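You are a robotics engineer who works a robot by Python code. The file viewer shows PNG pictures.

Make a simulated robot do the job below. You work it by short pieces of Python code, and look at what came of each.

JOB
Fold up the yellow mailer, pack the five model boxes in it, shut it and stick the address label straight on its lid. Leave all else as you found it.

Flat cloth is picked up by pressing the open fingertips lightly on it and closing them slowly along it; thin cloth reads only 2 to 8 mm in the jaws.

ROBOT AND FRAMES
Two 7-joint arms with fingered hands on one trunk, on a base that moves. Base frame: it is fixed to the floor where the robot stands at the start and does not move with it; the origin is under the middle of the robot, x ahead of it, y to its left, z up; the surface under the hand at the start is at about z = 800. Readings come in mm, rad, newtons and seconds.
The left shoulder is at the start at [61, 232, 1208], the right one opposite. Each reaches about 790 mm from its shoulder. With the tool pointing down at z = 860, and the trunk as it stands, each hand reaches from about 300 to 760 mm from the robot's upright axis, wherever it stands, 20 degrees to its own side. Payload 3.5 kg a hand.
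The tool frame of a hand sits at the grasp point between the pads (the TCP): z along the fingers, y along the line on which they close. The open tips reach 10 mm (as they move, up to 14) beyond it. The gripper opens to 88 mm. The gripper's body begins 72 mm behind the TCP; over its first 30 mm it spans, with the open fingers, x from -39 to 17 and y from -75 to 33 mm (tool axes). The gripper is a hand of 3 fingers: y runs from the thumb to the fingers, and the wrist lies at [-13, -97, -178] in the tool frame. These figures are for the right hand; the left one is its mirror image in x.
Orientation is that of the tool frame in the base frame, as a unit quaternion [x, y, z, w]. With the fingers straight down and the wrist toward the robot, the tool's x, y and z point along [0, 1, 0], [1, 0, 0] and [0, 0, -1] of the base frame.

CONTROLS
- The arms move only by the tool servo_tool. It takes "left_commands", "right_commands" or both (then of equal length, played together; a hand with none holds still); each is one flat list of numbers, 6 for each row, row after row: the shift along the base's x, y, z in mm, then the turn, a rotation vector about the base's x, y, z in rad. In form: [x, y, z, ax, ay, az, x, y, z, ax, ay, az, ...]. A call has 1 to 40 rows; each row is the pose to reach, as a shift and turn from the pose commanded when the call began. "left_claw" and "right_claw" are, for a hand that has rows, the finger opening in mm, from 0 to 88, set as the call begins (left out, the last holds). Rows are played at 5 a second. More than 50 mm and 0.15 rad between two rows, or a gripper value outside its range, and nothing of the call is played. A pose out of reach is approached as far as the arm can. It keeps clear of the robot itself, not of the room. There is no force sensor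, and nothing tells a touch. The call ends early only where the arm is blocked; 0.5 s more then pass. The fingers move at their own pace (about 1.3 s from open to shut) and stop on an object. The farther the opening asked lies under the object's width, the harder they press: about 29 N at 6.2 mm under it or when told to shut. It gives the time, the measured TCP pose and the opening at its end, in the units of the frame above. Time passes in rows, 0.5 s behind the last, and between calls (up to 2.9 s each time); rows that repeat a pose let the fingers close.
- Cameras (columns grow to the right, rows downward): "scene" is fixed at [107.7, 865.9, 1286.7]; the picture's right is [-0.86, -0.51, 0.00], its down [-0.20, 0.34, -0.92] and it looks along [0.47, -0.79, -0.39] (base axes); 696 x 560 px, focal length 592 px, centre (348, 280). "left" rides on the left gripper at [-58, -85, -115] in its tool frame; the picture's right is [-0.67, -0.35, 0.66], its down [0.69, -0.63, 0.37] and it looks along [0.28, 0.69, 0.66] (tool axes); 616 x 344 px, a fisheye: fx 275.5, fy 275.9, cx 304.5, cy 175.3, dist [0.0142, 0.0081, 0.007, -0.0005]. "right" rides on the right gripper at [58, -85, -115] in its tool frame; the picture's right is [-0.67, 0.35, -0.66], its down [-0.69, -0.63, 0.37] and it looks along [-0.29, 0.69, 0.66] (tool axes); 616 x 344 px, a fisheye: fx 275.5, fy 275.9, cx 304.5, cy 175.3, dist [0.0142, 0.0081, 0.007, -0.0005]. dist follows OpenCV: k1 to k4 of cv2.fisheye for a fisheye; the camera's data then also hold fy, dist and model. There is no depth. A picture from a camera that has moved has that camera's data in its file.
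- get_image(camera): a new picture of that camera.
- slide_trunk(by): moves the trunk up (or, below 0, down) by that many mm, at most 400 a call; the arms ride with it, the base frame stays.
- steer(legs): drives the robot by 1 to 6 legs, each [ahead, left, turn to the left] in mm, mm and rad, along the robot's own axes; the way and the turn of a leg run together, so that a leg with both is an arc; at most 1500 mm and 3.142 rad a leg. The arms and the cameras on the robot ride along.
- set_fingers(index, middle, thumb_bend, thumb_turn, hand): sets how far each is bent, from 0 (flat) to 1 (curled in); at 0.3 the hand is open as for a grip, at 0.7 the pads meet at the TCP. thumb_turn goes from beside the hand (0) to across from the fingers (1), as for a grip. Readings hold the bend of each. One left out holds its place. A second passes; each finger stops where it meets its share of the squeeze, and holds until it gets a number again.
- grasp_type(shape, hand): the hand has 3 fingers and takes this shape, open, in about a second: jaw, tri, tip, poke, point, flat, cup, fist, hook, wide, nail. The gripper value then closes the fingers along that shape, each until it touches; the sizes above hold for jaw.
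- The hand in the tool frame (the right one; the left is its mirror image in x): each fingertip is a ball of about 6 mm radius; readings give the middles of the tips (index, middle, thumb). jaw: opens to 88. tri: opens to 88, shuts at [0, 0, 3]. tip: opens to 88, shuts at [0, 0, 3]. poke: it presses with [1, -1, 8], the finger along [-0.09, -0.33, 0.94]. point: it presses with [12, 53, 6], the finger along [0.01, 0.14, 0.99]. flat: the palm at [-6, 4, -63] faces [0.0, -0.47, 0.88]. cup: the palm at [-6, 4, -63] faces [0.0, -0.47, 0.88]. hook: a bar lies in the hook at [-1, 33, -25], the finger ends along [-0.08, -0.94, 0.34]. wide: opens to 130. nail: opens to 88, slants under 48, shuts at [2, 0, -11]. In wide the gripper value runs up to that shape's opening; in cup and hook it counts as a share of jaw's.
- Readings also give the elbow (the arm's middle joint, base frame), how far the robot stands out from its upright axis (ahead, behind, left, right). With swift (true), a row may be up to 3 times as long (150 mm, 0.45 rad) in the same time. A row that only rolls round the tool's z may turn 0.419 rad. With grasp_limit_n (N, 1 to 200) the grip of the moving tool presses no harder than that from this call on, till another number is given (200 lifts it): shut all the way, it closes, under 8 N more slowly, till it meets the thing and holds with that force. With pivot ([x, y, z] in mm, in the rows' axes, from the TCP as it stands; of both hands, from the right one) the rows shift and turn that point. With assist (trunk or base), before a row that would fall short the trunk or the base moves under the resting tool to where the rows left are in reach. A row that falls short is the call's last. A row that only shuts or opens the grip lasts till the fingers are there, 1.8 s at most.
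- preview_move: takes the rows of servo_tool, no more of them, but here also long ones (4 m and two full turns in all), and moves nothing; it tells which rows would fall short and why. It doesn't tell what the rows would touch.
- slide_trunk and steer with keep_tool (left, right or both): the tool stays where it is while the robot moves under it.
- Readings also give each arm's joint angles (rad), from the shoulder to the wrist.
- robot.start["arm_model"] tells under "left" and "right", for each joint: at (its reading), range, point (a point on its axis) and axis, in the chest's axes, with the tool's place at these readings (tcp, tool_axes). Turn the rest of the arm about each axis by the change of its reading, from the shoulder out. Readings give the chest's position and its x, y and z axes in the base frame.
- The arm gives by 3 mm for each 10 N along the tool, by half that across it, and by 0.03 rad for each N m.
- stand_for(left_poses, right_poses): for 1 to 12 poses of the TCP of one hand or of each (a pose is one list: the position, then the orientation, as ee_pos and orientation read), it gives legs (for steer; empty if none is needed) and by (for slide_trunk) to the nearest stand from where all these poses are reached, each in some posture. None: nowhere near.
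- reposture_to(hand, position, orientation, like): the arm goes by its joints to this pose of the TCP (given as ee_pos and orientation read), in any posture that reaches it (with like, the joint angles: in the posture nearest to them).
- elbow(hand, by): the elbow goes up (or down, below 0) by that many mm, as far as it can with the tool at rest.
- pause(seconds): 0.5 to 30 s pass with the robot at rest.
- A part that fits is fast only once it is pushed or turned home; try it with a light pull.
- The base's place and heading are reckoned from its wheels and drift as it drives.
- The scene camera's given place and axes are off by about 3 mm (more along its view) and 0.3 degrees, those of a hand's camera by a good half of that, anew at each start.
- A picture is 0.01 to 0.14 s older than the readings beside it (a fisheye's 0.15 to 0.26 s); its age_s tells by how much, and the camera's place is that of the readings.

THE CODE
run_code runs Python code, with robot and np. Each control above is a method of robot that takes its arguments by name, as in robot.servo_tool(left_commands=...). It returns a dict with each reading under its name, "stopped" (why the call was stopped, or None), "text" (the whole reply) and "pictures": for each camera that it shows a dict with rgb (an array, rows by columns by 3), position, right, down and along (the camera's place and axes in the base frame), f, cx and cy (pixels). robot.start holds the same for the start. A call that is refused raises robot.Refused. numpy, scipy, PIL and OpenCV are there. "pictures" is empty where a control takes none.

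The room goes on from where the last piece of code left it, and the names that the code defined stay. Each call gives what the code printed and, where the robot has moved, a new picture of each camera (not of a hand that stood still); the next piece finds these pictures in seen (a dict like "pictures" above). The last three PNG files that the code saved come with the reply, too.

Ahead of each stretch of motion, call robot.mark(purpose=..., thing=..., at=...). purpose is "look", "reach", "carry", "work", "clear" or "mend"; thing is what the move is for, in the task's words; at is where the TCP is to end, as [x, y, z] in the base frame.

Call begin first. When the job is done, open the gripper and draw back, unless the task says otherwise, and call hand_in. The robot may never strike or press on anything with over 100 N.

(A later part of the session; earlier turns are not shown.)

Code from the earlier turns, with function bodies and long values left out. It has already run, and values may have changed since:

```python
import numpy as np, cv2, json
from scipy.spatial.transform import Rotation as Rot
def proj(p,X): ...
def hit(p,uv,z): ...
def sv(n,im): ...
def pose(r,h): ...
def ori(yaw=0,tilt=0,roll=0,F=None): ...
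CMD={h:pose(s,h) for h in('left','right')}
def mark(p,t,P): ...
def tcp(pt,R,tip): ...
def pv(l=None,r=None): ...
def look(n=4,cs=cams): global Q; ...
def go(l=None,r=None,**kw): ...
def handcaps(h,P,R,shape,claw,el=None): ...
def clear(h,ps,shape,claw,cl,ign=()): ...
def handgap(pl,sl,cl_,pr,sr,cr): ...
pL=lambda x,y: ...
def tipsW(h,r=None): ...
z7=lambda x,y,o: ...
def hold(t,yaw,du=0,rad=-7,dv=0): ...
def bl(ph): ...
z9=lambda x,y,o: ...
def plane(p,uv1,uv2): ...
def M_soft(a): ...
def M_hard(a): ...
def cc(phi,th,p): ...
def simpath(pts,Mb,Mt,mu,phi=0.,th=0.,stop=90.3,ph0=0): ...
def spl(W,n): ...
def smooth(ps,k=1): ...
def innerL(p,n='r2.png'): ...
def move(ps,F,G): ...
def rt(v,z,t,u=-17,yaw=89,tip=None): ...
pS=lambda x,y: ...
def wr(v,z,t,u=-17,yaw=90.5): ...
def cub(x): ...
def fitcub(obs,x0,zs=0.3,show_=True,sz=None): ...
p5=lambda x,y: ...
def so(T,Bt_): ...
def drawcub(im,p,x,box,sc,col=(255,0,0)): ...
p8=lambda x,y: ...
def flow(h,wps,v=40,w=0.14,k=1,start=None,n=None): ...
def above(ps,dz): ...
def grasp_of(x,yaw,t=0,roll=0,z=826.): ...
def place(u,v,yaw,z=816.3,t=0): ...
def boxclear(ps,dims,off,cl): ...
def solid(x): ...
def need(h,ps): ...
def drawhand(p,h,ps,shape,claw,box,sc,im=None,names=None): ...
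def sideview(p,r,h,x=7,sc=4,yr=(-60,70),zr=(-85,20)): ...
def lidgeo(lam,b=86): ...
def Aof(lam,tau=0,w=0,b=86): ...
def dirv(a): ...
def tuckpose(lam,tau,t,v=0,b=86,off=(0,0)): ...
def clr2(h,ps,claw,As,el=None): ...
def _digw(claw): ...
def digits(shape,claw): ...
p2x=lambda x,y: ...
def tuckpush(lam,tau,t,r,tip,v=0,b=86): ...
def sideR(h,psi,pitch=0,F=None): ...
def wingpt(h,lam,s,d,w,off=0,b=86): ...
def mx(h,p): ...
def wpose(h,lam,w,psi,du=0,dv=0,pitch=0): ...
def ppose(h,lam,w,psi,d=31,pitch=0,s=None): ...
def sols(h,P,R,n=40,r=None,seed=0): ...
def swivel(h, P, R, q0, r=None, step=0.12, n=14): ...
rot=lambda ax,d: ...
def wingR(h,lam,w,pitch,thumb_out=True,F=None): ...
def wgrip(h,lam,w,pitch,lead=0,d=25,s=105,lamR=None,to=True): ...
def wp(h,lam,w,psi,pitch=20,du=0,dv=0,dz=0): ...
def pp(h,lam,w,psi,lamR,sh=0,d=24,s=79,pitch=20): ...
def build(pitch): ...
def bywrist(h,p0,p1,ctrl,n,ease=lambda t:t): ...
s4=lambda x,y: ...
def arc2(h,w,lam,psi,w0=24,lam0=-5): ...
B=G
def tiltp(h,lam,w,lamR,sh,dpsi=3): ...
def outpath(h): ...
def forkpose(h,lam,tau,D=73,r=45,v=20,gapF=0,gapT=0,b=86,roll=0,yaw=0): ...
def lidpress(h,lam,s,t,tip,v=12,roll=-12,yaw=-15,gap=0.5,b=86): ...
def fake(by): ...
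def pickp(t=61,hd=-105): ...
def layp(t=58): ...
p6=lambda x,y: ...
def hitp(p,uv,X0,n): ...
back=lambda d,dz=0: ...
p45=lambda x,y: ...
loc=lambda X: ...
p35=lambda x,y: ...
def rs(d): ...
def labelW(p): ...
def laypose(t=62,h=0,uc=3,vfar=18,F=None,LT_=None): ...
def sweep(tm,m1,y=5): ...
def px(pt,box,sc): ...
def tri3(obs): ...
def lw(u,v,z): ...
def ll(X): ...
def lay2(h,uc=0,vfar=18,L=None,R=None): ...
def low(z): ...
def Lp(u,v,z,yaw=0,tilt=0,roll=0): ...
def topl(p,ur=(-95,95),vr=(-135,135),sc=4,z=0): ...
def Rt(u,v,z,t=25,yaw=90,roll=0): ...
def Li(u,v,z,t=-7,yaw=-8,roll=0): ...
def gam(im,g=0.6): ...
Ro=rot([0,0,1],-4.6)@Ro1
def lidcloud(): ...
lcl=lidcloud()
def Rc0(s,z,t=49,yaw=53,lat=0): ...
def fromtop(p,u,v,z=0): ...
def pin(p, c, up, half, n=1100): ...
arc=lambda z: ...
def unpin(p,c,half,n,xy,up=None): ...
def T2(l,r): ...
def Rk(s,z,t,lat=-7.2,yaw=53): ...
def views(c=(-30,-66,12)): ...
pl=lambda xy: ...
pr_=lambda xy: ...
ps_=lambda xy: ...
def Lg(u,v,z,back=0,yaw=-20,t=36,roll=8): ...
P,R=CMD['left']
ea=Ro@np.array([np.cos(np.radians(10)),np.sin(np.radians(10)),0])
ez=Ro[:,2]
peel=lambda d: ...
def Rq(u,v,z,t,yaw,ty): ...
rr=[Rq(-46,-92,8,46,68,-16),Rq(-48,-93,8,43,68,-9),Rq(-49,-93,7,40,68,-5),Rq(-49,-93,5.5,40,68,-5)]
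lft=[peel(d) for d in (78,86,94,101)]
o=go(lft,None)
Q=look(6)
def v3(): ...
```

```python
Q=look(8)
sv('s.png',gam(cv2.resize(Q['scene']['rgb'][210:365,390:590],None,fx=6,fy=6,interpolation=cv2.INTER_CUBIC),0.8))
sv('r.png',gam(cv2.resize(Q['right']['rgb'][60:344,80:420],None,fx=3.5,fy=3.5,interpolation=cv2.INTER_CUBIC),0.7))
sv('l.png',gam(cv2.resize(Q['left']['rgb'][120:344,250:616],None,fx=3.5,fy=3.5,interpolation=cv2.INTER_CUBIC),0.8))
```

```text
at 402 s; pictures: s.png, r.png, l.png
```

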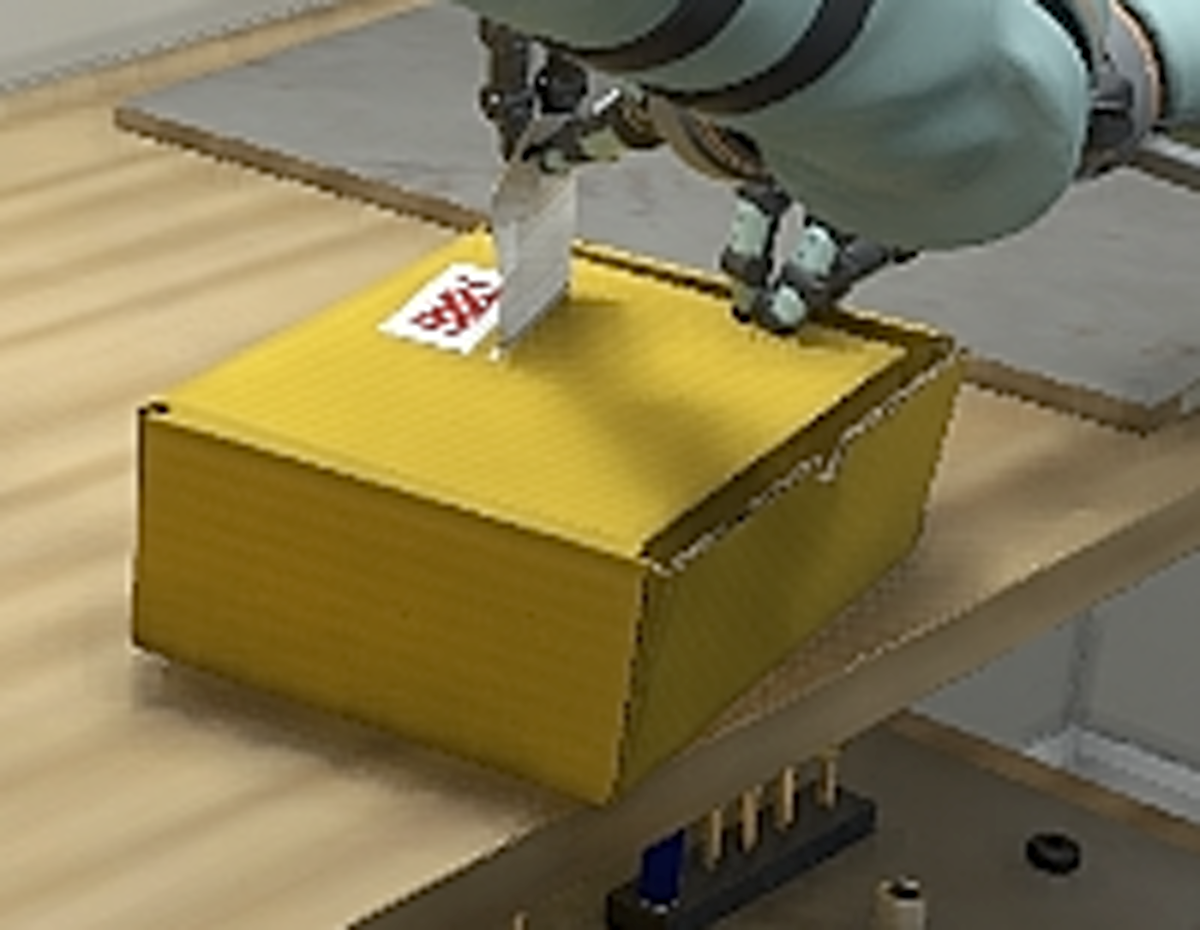

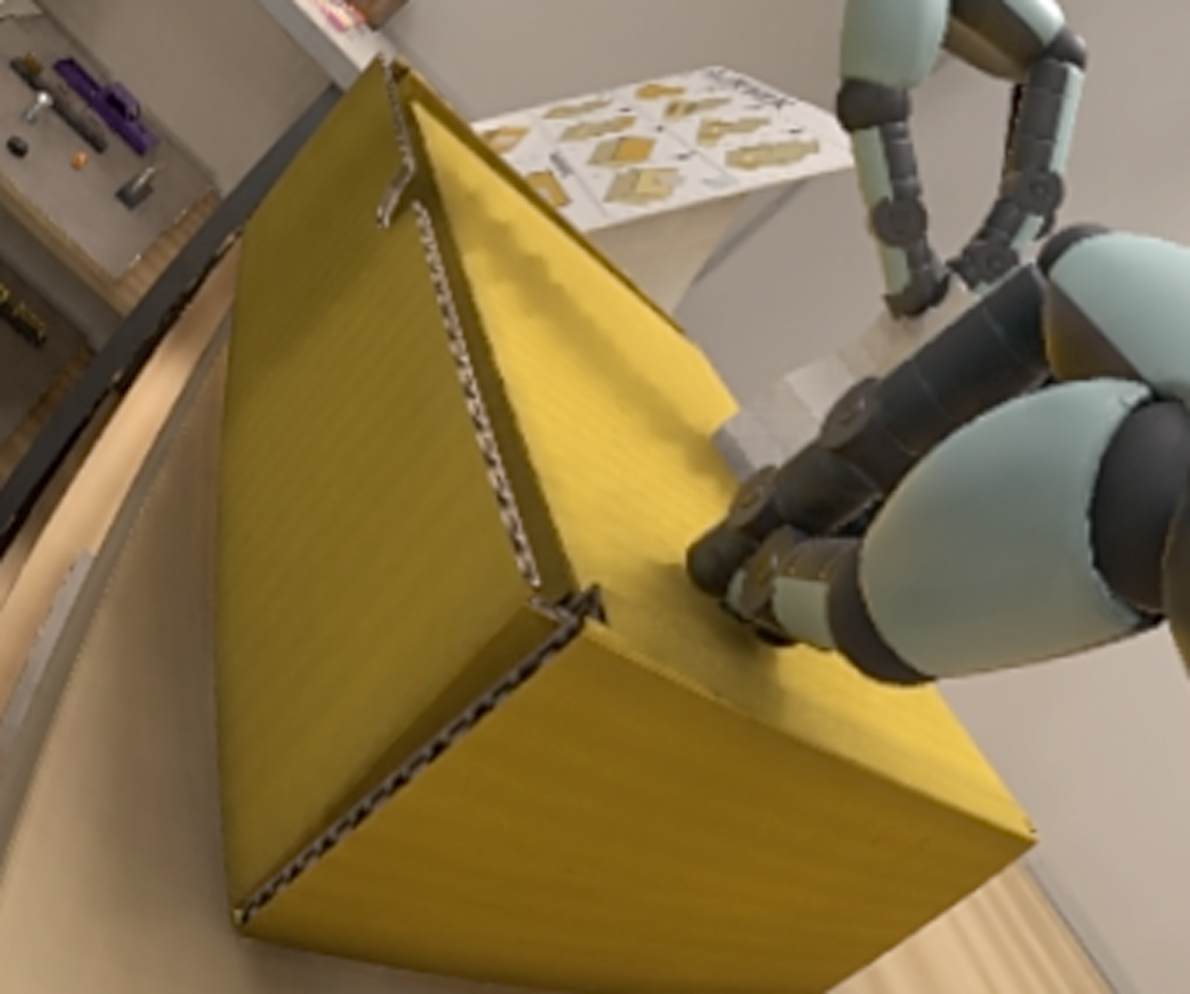

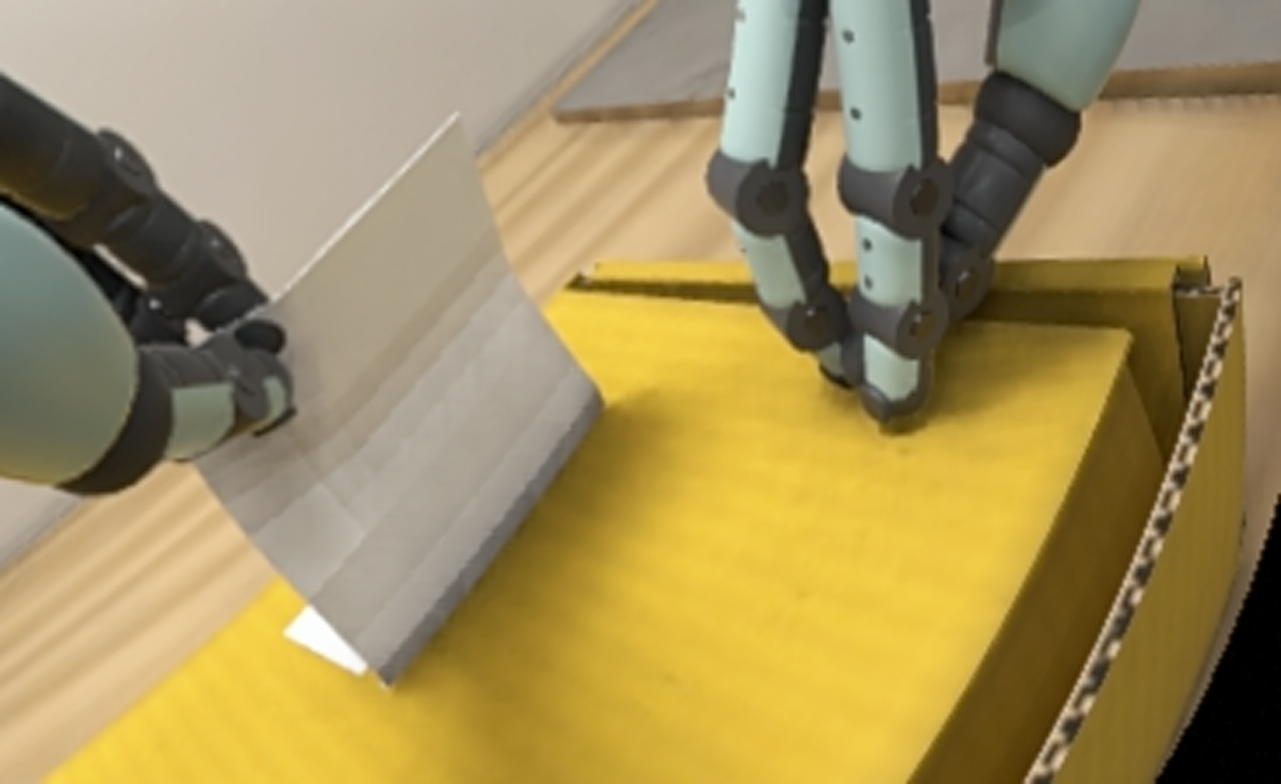

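```python
from scipy.optimize import least_squares
def fitbox(obs,flat=False):
    R0_=rot([0,0,1],np.degrees(B.a)-8); o0=np.array([415,-135,800.])
    def un(x):
        if flat: return o0+[x[0],x[1],0],rot([0,0,1],x[2])@R0_
        return o0+x[:3],Rot.from_rotvec(np.radians(x[3:])).as_matrix()@R0_
    def res(x):
        o_,R=un(x); out=[]
        for p,uv,X in obs:
            W=o_+R@np.array(X,float); out+=list((proj(p,W)-uv)*np.linalg.norm(W-p['position'])/p['f'])
        return out
    s=least_squares(res,np.zeros(3 if flat else 6)); return (*un(s.x),np.round(s.fun,1))
S=lambda xy:px(xy,(390,210),6); Rr=lambda xy:px(xy,(80,60),3.5); Ll=lambda xy:px(xy,(250,120),3.5)
obs=[(Q['scene'],S((135,643)),(77.5,118.5,0)),(Q['scene'],S((605,806)),(-77.5,118.5,0)),(Q['scene'],S((140,409)),(77.5,118.5,75)),(Q['scene'],S((643,561)),(-77.5,118.5,75)),
     (Q['right'],Rr((238,932)),(-77.5,-118.5,0)),(Q['right'],Rr((587,622)),(-77.5,-118.5,75)),(Q['right'],Rr((1035,840)),(77.5,-118.5,75)),
     (Q['left'],Ll((596,264)),(77.5,-118.5,75)),(Q['left'],Ll((1205,259)),(-77.5,-118.5,75))]
ob,Rb,e=fitbox(obs); print(np.round(ob,1),np.round(Rot.from_matrix(Rb).as_euler('ZYX',degrees=True),1),e)
print([np.round(ob+Rb@np.array([a*77.5,b*118.5,0]),0) for a,b in ((-1,1),(1,1),(1,-1),(-1,-1))])
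print('table edge',[np.round(hit(Q['scene'],S(p),800)) for p in ((400,905),(700,742),(950,615),(1190,490))])
print(np.round(CMD['left'][0]),np.round(CMD['right'][0]),np.round(Rb.T@(pose(o,'left')[0]-ob)),np.round(Rb.T@(pose(o,'right')[0]-ob)))
```

```text
[ 400.9 -124.7  806.5] [-6.6 -1.2  2. ] [-2.3  0.3  0.3 -0.3  2.2  1.2 -0.3 -0.8 -3.3  0.5 -1.1 -0.1  0.7  0.2 -1.5 -1.  -2.3 -0.6]
[array([337.,   2., 809.]), array([491., -16., 812.]), array([ 464., -251.,  804.]), array([ 310., -233.,  801.])]
table edge [array([372.,  67., 800.]), array([330., -65., 800.]), array([ 287., -189.,  800.]), array([ 240., -329.,  800.])]
[ 417. -142.  948.] [ 358. -214.  882.] [ 21. -12. 141.] [-31. -89.  80.]
at 402 s; pictures: none, as the robot has not moved
```

```python
P,R=CMD['left']; ef=np.array([np.cos(np.radians(-14)),np.sin(np.radians(-14)),0])
lft=[(P+ef*a+[0,0,b],R) for a,b in ((4,0),(9,0),(14,0),(19,-1),(22,-5),(22,-11))]
mark('mend','yellow mailer',lft[-1][0])
o=go(lft,None)
Q=look(6)
def v3():
    sv('s.png',gam(cv2.resize(Q['scene']['rgb'][210:365,380:580],None,fx=6,fy=6,interpolation=cv2.INTER_CUBIC),0.8))
    sv('r.png',gam(cv2.resize(Q['right']['rgb'][60:344,80:420],None,fx=3.5,fy=3.5,interpolation=cv2.INTER_CUBIC),0.7))
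    sv('l.png',gam(cv2.resize(Q['left']['rgb'][120:344,250:616],None,fx=3.5,fy=3.5,interpolation=cv2.INTER_CUBIC),0.8))
v3()
```

```text
t 403.7 stopped None
left tcp(box) [ 24.2 -14.3 138.6] err [-1.5 -1.8  1.8] [-0.  -0.   0.2] w 0.0 wide [0.71, 0.71, 0.7, 1.0]
   tips tool [[-4.5, 5.1, 3.8], [10.1, 2.7, 2.4], [0.0, -3.7, 1.9]] box [[27.3, -21.4, 139.3], [32.4, -7.6, 137.1], [22.4, -13.8, 134.9]]
   q [1.576, 0.358, -1.817, 1.89, 0.201, -1.375, 2.522] elbow [360.6, 223.3, 1158.4]
right tcp(box) [-46.1 -86.4  80.9] err [ 0.9  0.1 -0.9] [ 0.4 -0.2 -0.2] w 0.2 wide [0.71, 0.71, 0.7, 1.0]
   tips tool [[6.2, 1.3, 3.4], [-9.4, 2.0, 2.5], [-1.3, 2.2, 1.7]] box [[-50.1, -80.7, 79.0], [-36.3, -87.9, 80.6], [-43.7, -84.5, 81.1]]
   q [-0.202, 0.902, -0.157, 2.075, -1.234, 0.658, 1.569] elbow [-5.5, -474.6, 993.1]
chest [2.7, -1.3, 1183.8] [-1.4, 4.1, 0.002]
at 404 s; pictures: scene, left, s.png, r.png, l.png
```

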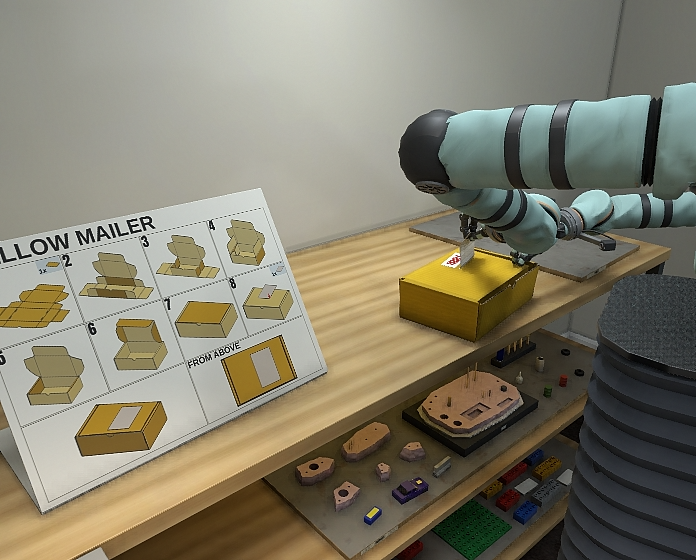

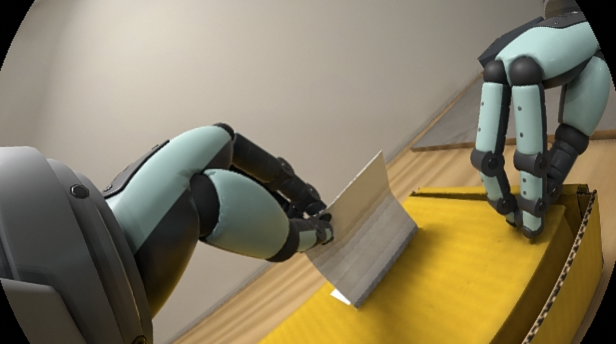

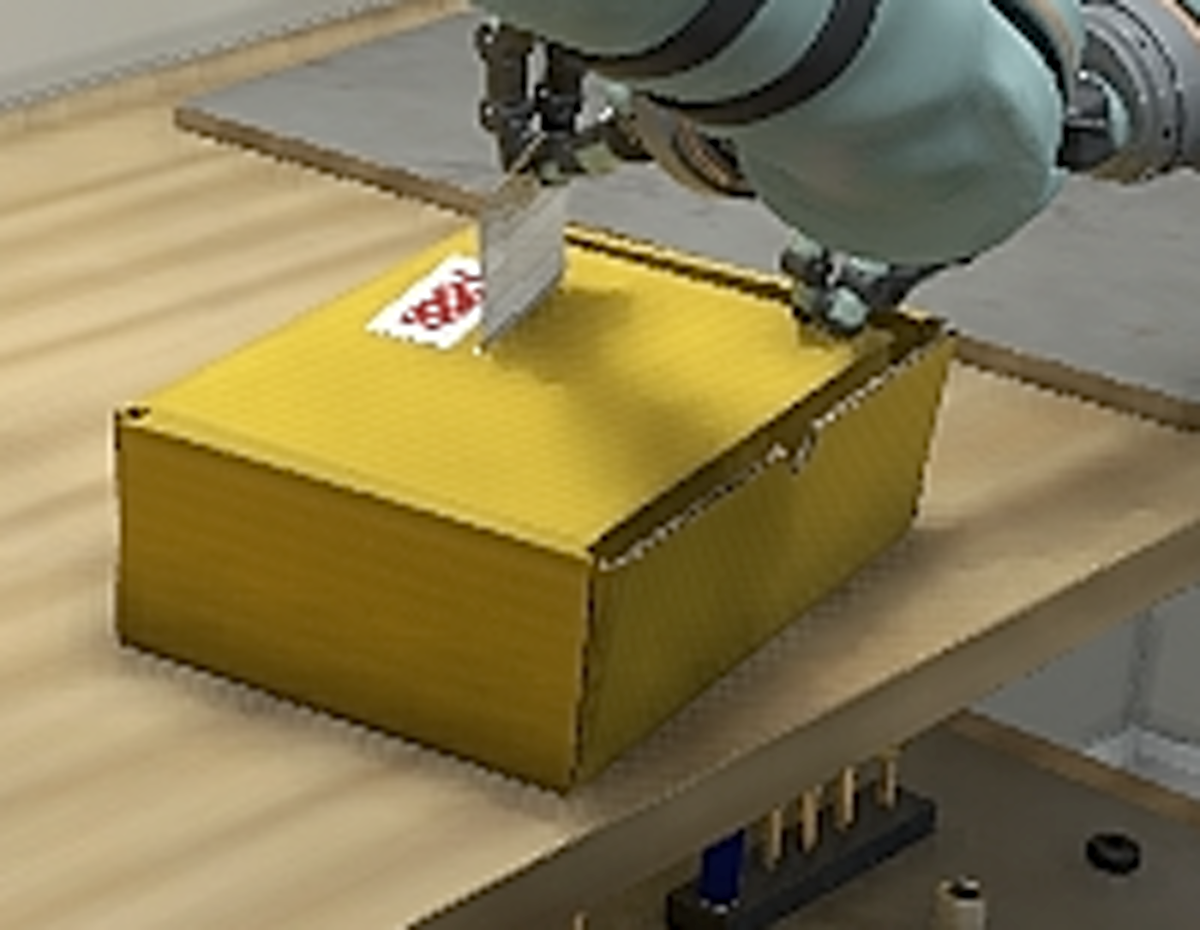

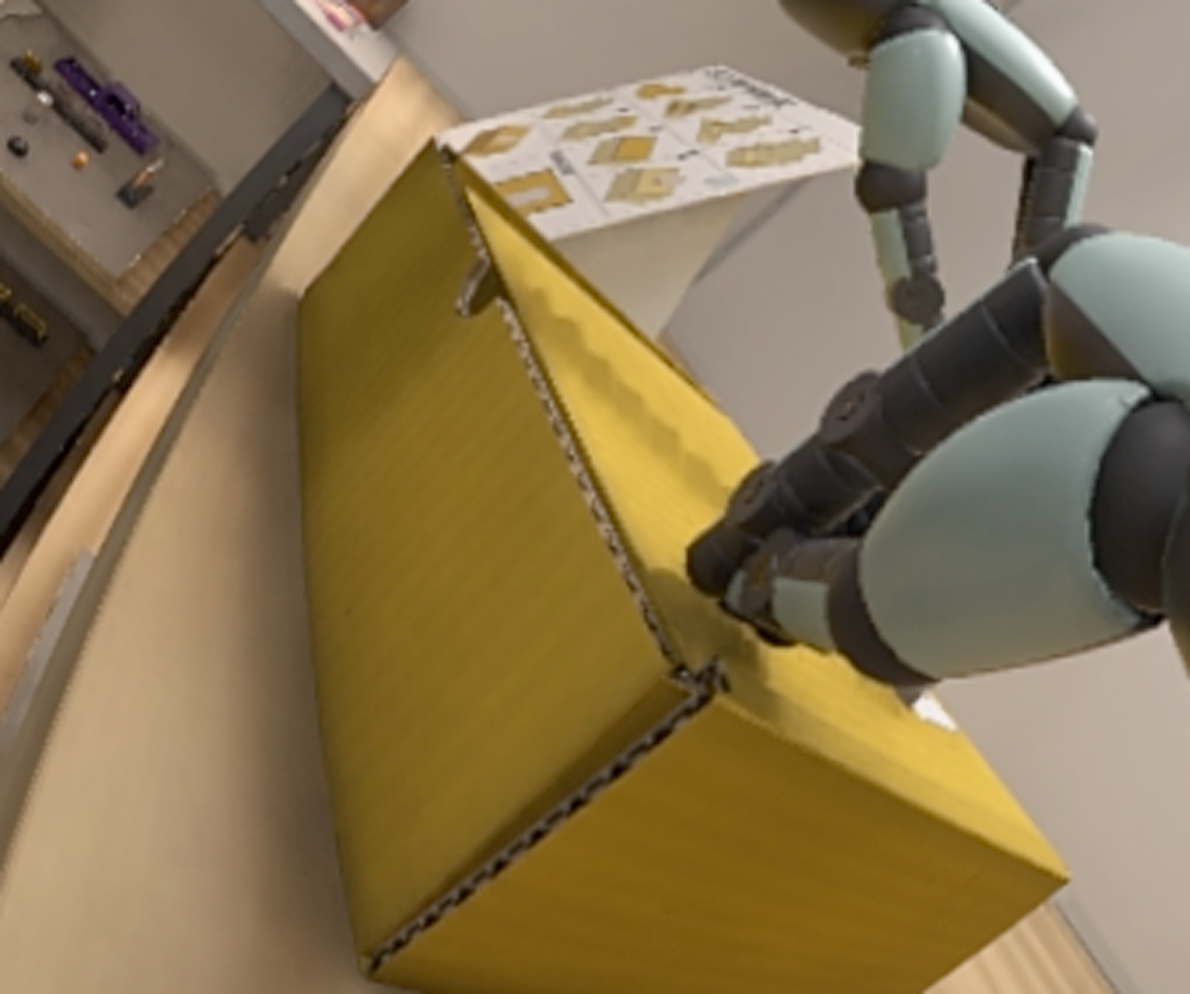

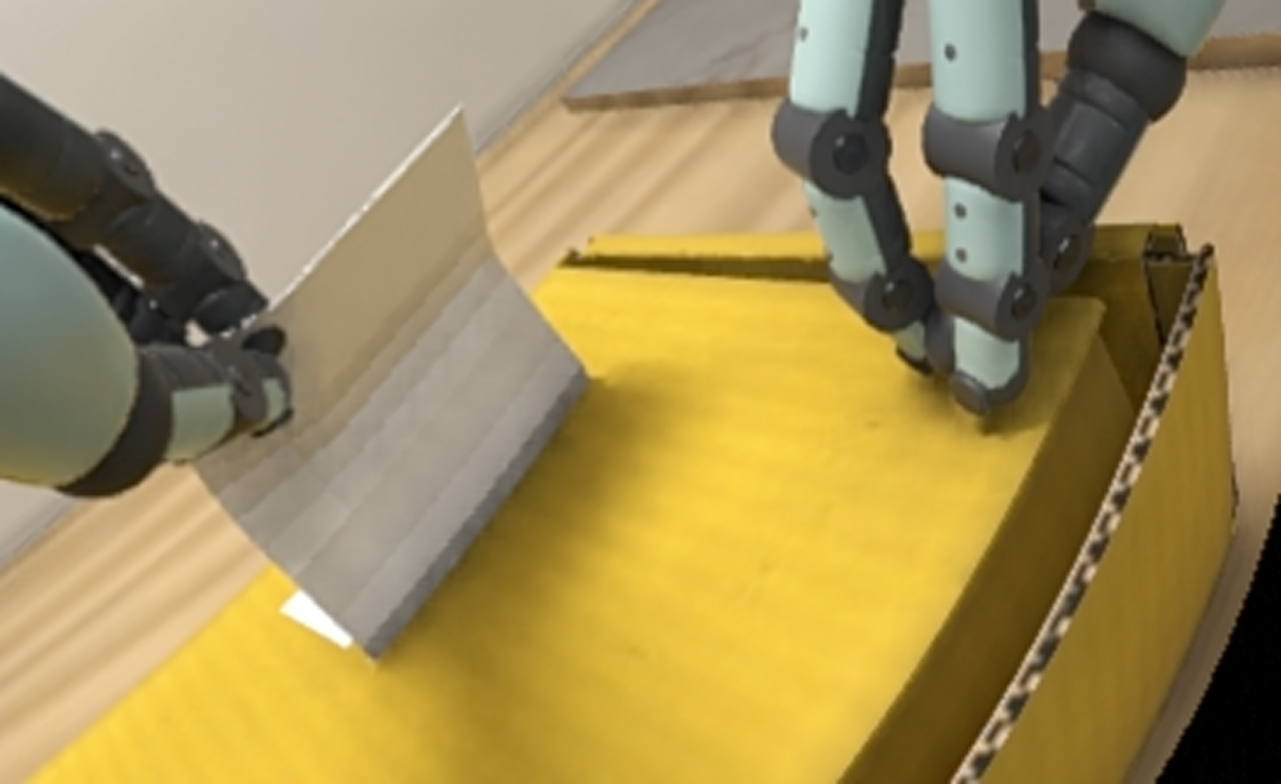

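```python
S=lambda xy:px(xy,(380,210),6)
obs=[(Q['scene'],S((120,641)),(77.5,118.5,0)),(Q['scene'],S((568,793)),(-77.5,118.5,0)),(Q['scene'],S((116,413)),(77.5,118.5,75)),(Q['scene'],S((590,557)),(-77.5,118.5,75)),
     (Q['right'],Rr((368,978)),(-77.5,-118.5,0)),(Q['right'],Rr((716,697)),(-77.5,-118.5,75)),(Q['right'],Rr((1068,880)),(77.5,-118.5,75)),
     (Q['left'],Ll((590,239)),(77.5,-118.5,75)),(Q['left'],Ll((1180,226)),(-77.5,-118.5,75))]
ob,Rb,e=fitbox(obs); print(np.round(ob,1),np.round(Rot.from_matrix(Rb).as_euler('ZYX',degrees=True),1),e)
ob,Rb,e=fitbox(obs,True); print(np.round(ob,1),np.round(Rot.from_matrix(Rb).as_euler('ZYX',degrees=True),1),e)
Ro=Rb@rot([0,1,0],-1.7); Oo=ob+Rb@np.array([4.5,0,72.6]); lcl=lidcloud()
print('root',[np.round(ll(hitp(Q['left'],Ll(p),lw(0,0,0),Ro[:,2])),1) for p in ((375,662),(589,378),(281,611))])
print('lid corners',[np.round(ll(hitp(Q['left'],Ll(p),lw(0,0,0),Ro[:,2])),1) for p in ((1103,302),(560,265))])
print(np.round(ll(pose(o,'left')[0]),1),np.round(ll(tipsW('right')),1))
sv('t.png',topl(Q['scene'])); sv('l.png',pin(Q['left'],lw(25,-30,35),Ro[:,2],(60,50),1100))
```

```text
[ 426.8 -132.7  800.2] [-8.5 -0.   0.5] [-1.9  0.  -0.5  0.4  2.2  1.1 -0.  -0.9 -2.1  0.2 -0.4  0.1 -0.1 -0.2 -0.5 -0.7 -1.6 -1.1]
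[ 426.7 -133.4  800. ] [-8.7  0.   0. ] [-1.7  0.6 -0.7  1.1  2.1  1.9 -0.5  0.  -1.8  0.3 -0.  -0.5  0.7 -0.4 -0.5 -1.6 -1.4 -1.7]
root [array([17.3,  2. ,  0. ]), array([ 29.5, -72.7,  -0. ]), array([55.7,  7.9, -0. ])]
lid corners [array([ -72.8, -104.8,   -0. ]), array([  73.9, -106.1,   -0. ])]
[  9.5 -14.1  65.7] [[-63.3 -83.9   8.3]
 [-49.1 -90.5   9.4]
 [-56.6 -87.5  10.2]]
at 404 s; pictures: t.png, l.png
```

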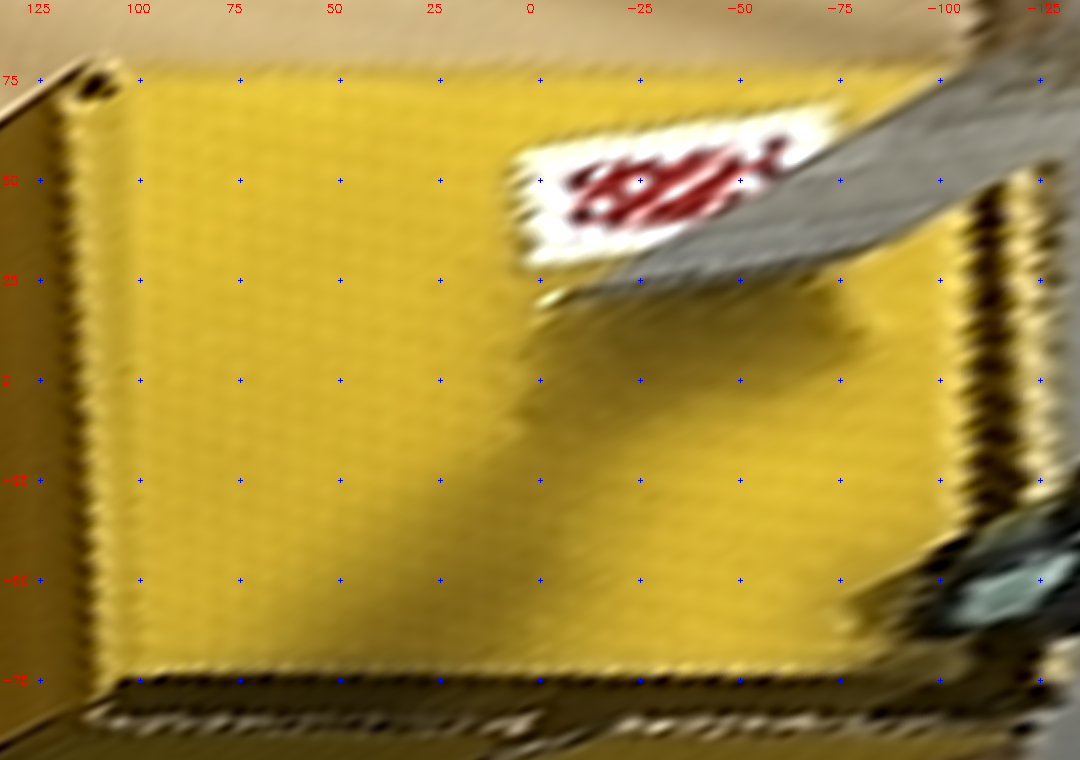

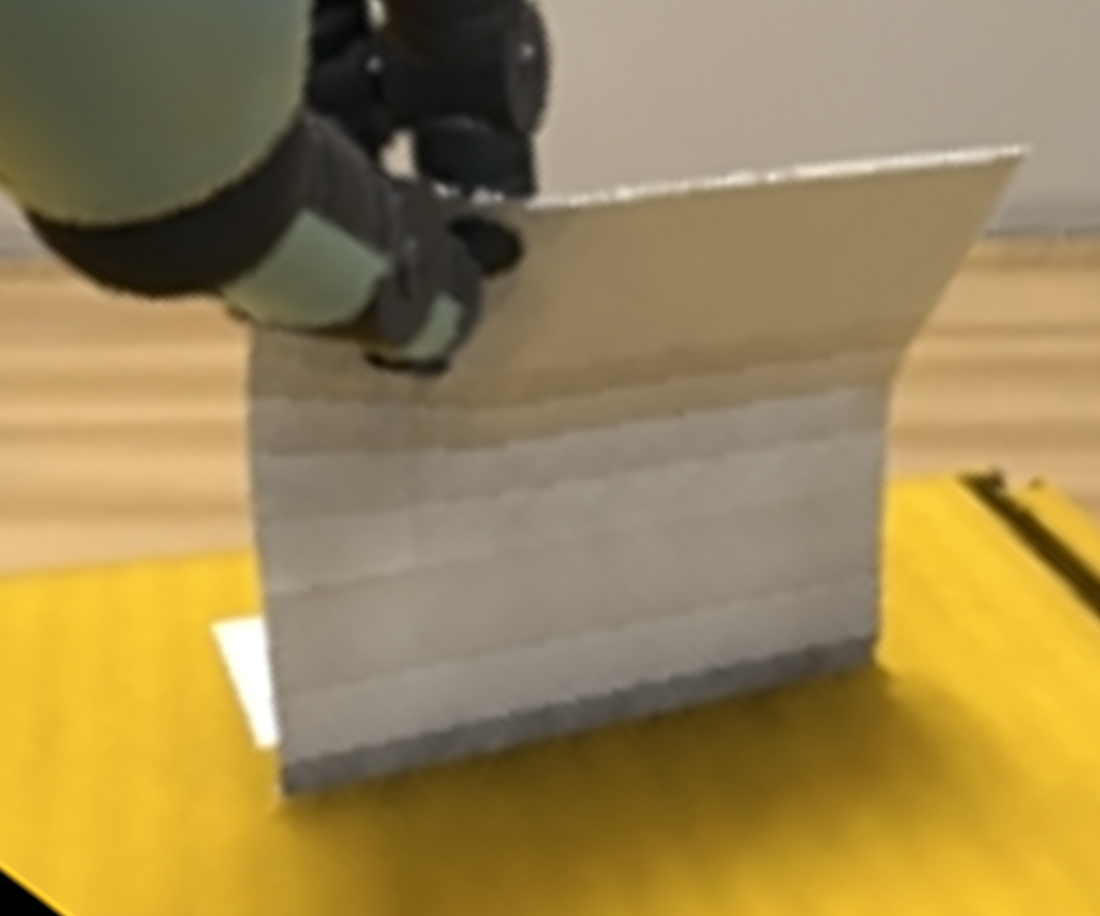

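```python
P,R=CMD['left']; print(np.round(ll(P),1))
Lup=lambda u,v,z:(lw(u,v,z),R)
for t,yaw,u,v in ((40,78,-8,-52),(45,85,-6,-56),(35,85,-8,-55)):
    rr=flow('right',[Rq(-45,-85,17,40,70,-5),Rq(u-4,v-3,17,t,yaw,-5)],v=16,w=0.12)+[Rq(u,v,z,t,yaw,-5) for z in (9,3,-1.5)]
    print(len(rr),pv(None,rr),handgap([CMD['left']],'wide',0,rr[-4:],'wide',0),handgap([Lup(20,-13,70)],'wide',0,rr[-1:],'wide',0),clear('right',rr[-1:],'wide',0,lcl,ign=('th1','ix1','md1')))
    print({n:(np.round(ll(a)),np.round(ll(b)),rd) for n,(a,b,rd) in handcaps('right',*rr[-1],'wide',0).items() if n in ('md1','md2')})
```

```text
[ 10.9 -12.3  63.9]
8 every row is in reach [(16, 'ix1', 'md2'), (15, 'ix1', 'md2'), (18, 'ix1', 'md2'), (20, 'ix1', 'md2')] [(26, 'th1', 'md2')] [(-2, 'th2', np.str_('lid'))]
{'md1': (array([  2., -46.,   6.]), array([  4., -45.,  42.]), 7), 'md2': (array([  4., -45.,  42.]), array([  0., -71.,  69.]), 9)}
7 every row is in reach [(22, 'ix1', 'md2'), (20, 'ix1', 'md2'), (22, 'ix1', 'md2'), (25, 'ix1', 'md2')] [(31, 'th1', 'md2')] [(-4, 'th2', np.str_('lid'))]
{'md1': (array([  3., -49.,   6.]), array([  4., -51.,  42.]), 7), 'md2': (array([  4., -51.,  42.]), array([  4., -80.,  67.]), 9)}
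7 every row is in reach [(15, 'ix1', 'md2'), (14, 'ix1', 'md2'), (17, 'ix1', 'md2'), (20, 'ix1', 'md2')] [(25, 'th1', 'md2')] [(-1, 'th2', np.str_('lid'))]
{'md1': (array([  1., -47.,   5.]), array([  3., -43.,  41.]), 7), 'md2': (array([  3., -43.,  41.]), array([  3., -67.,  70.]), 9)}
at 404 s; pictures: scene
```

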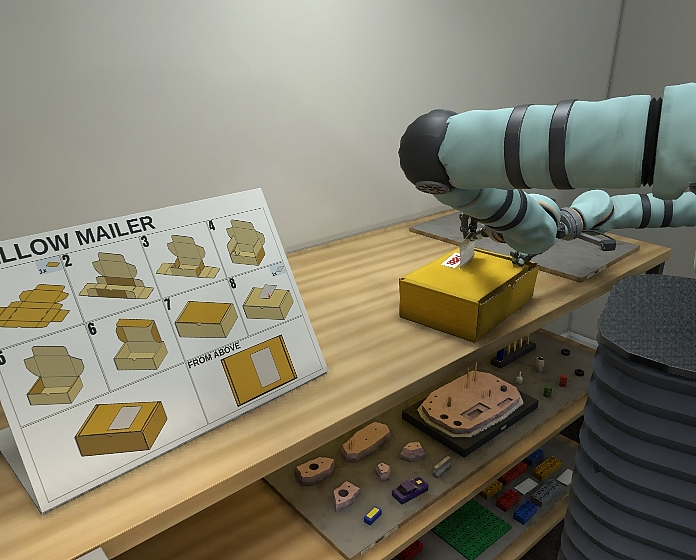

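```python
t,yaw,u,v=38,82,-12,-55
rr=flow('right',[Rq(-48,-85,17,40,70,-5),Rq(u-4,v-3,17,t,yaw,-5)],v=16,w=0.12)+[Rq(u,v,z,t,yaw,-5) for z in (9,3,-1.5)]
n=len(rr)
lft=[Lup(11+10*min(1,(i+1)/4),-12.3,64) for i in range(n)]+[Lup(21,-13,66),Lup(21,-14,68.5)]
print(handgap(lft,'wide',0,rr,'wide',0))
mark('mend','address label',lft[-1][0])
o=go(lft,rr)
Q=look(6)
print(np.round(ll(pose(o,'left')[0]),1),np.round(ll(tipsW('right')),1))
def v3():
    sv('s.png',gam(cv2.resize(Q['scene']['rgb'][210:365,380:580],None,fx=5,fy=5,interpolation=cv2.INTER_CUBIC),0.8))
    sv('l.png',pin(Q['left'],lw(25,-30,35),Ro[:,2],(75,60),1100))
v3()
```

```text
[(66, 'ix1', 'md2'), (53, 'ix1', 'md2'), (39, 'ix1', 'md2'), (25, 'ix1', 'md2'), (23, 'ix1', 'md2'), (25, 'th1', 'md2'), (27, 'th1', 'md2'), (27, 'th1', 'md2'), (27, 'th1', 'md2')]
t 405.9 stopped None
left tcp(box) [ 33.6 -17.5 144.8] err [-2.  -2.8  3.1] [0.  0.  0.2] w 0.0 wide [0.71, 0.71, 0.7, 1.0]
   tips tool [[-5.1, 5.2, 2.1], [10.1, 2.7, 2.4], [0.0, -3.7, 1.9]] box [[35.7, -24.5, 147.0], [41.8, -10.8, 143.3], [31.8, -17.0, 141.1]]
   q [1.606, 0.358, -1.817, 1.866, 0.211, -1.34, 2.524] elbow [362.6, 223.1, 1167.7]
right tcp(box) [  3.5 -52.6  79.5] err [ 0.6 -0.5  3.3] [ 0.5 -0.4 -0.1] w 0.2 wide [0.7, 0.71, 0.7, 1.0]
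   tips tool [[6.2, 1.3, 3.4], [-9.4, 2.0, 2.5], [-1.0, 3.7, 1.1]] box [[-1.9, -48.4, 77.4], [13.4, -51.3, 79.1], [5.2, -49.3, 81.0]]
   q [0.199, 0.92, -0.354, 1.798, -1.232, 0.965, 1.44] elbow [99.4, -467.7, 994.0]
chest [1.2, -1.3, 1183.6] [-1.4, 4.1, 0.002]
[ 19.2 -16.9  71.7] [[-16.7 -49.4   5.3]
 [ -1.3 -51.7   6.6]
 [ -9.5 -50.    8.7]]
at 407 s; pictures: scene, right, left, s.png, l.png
```

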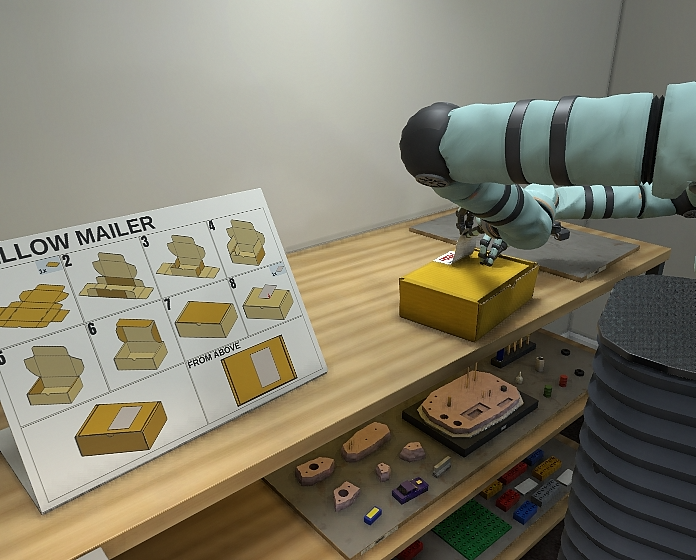

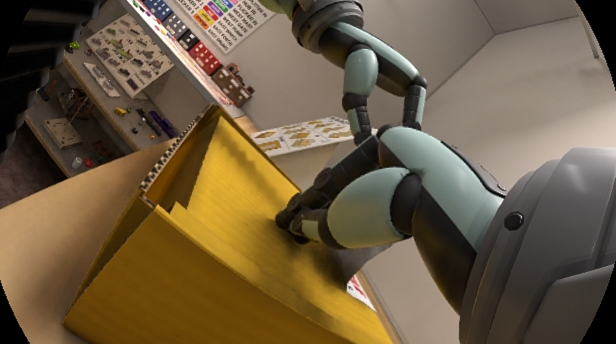

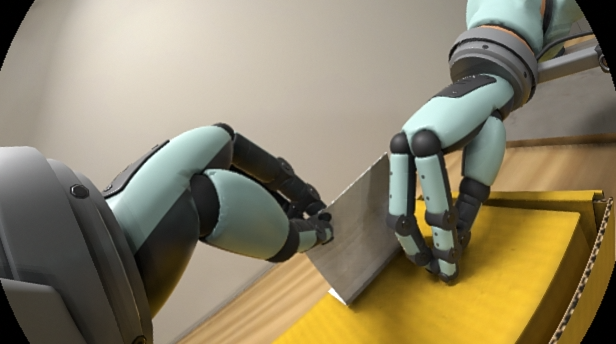

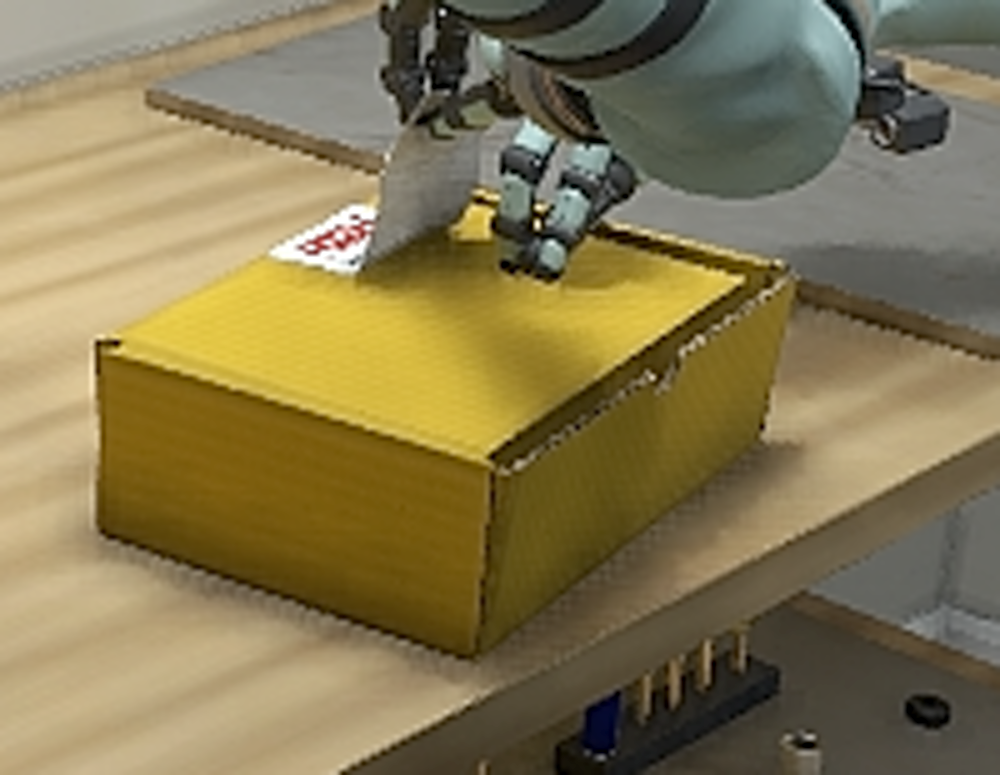

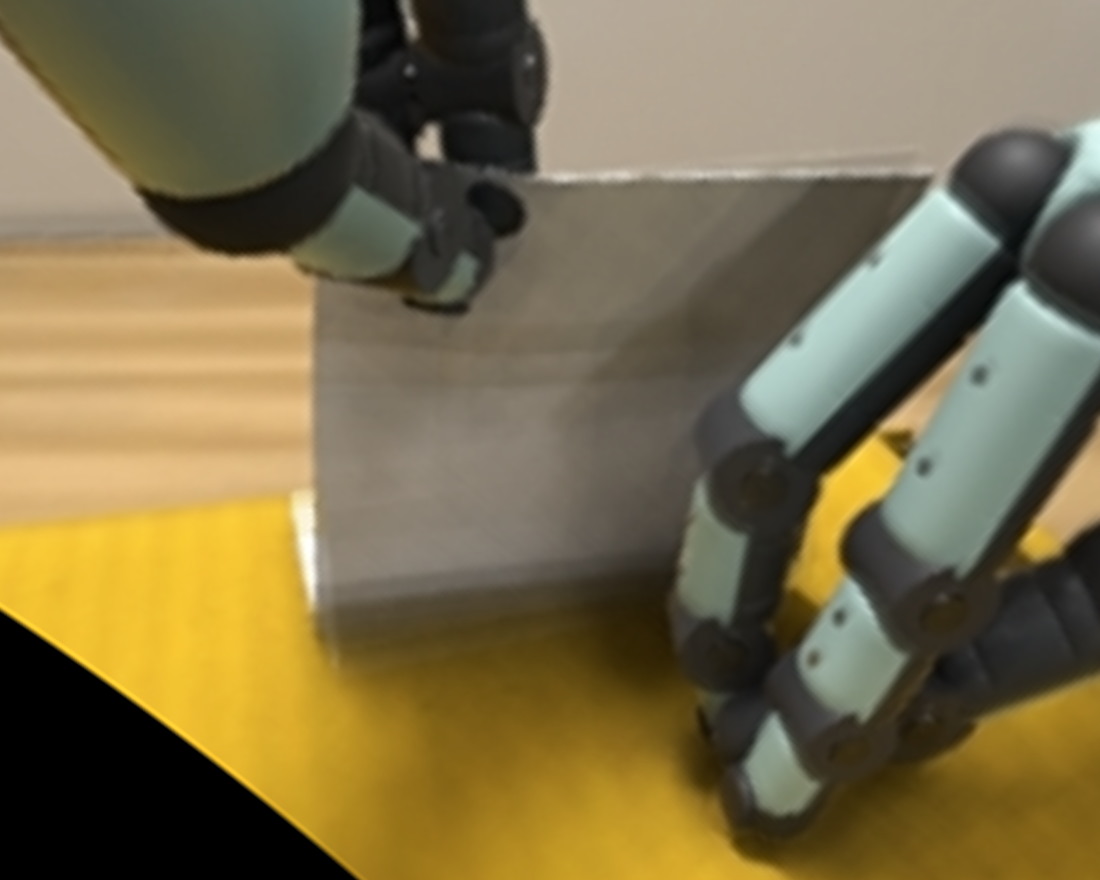

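```python
Q=look(6)
v3()
sv('r.png',gam(cv2.resize(Q['right']['rgb'][180:344,260:440],None,fx=6,fy=6,interpolation=cv2.INTER_CUBIC),0.7))
```

```text
at 410 s; pictures: s.png, l.png, r.png
```

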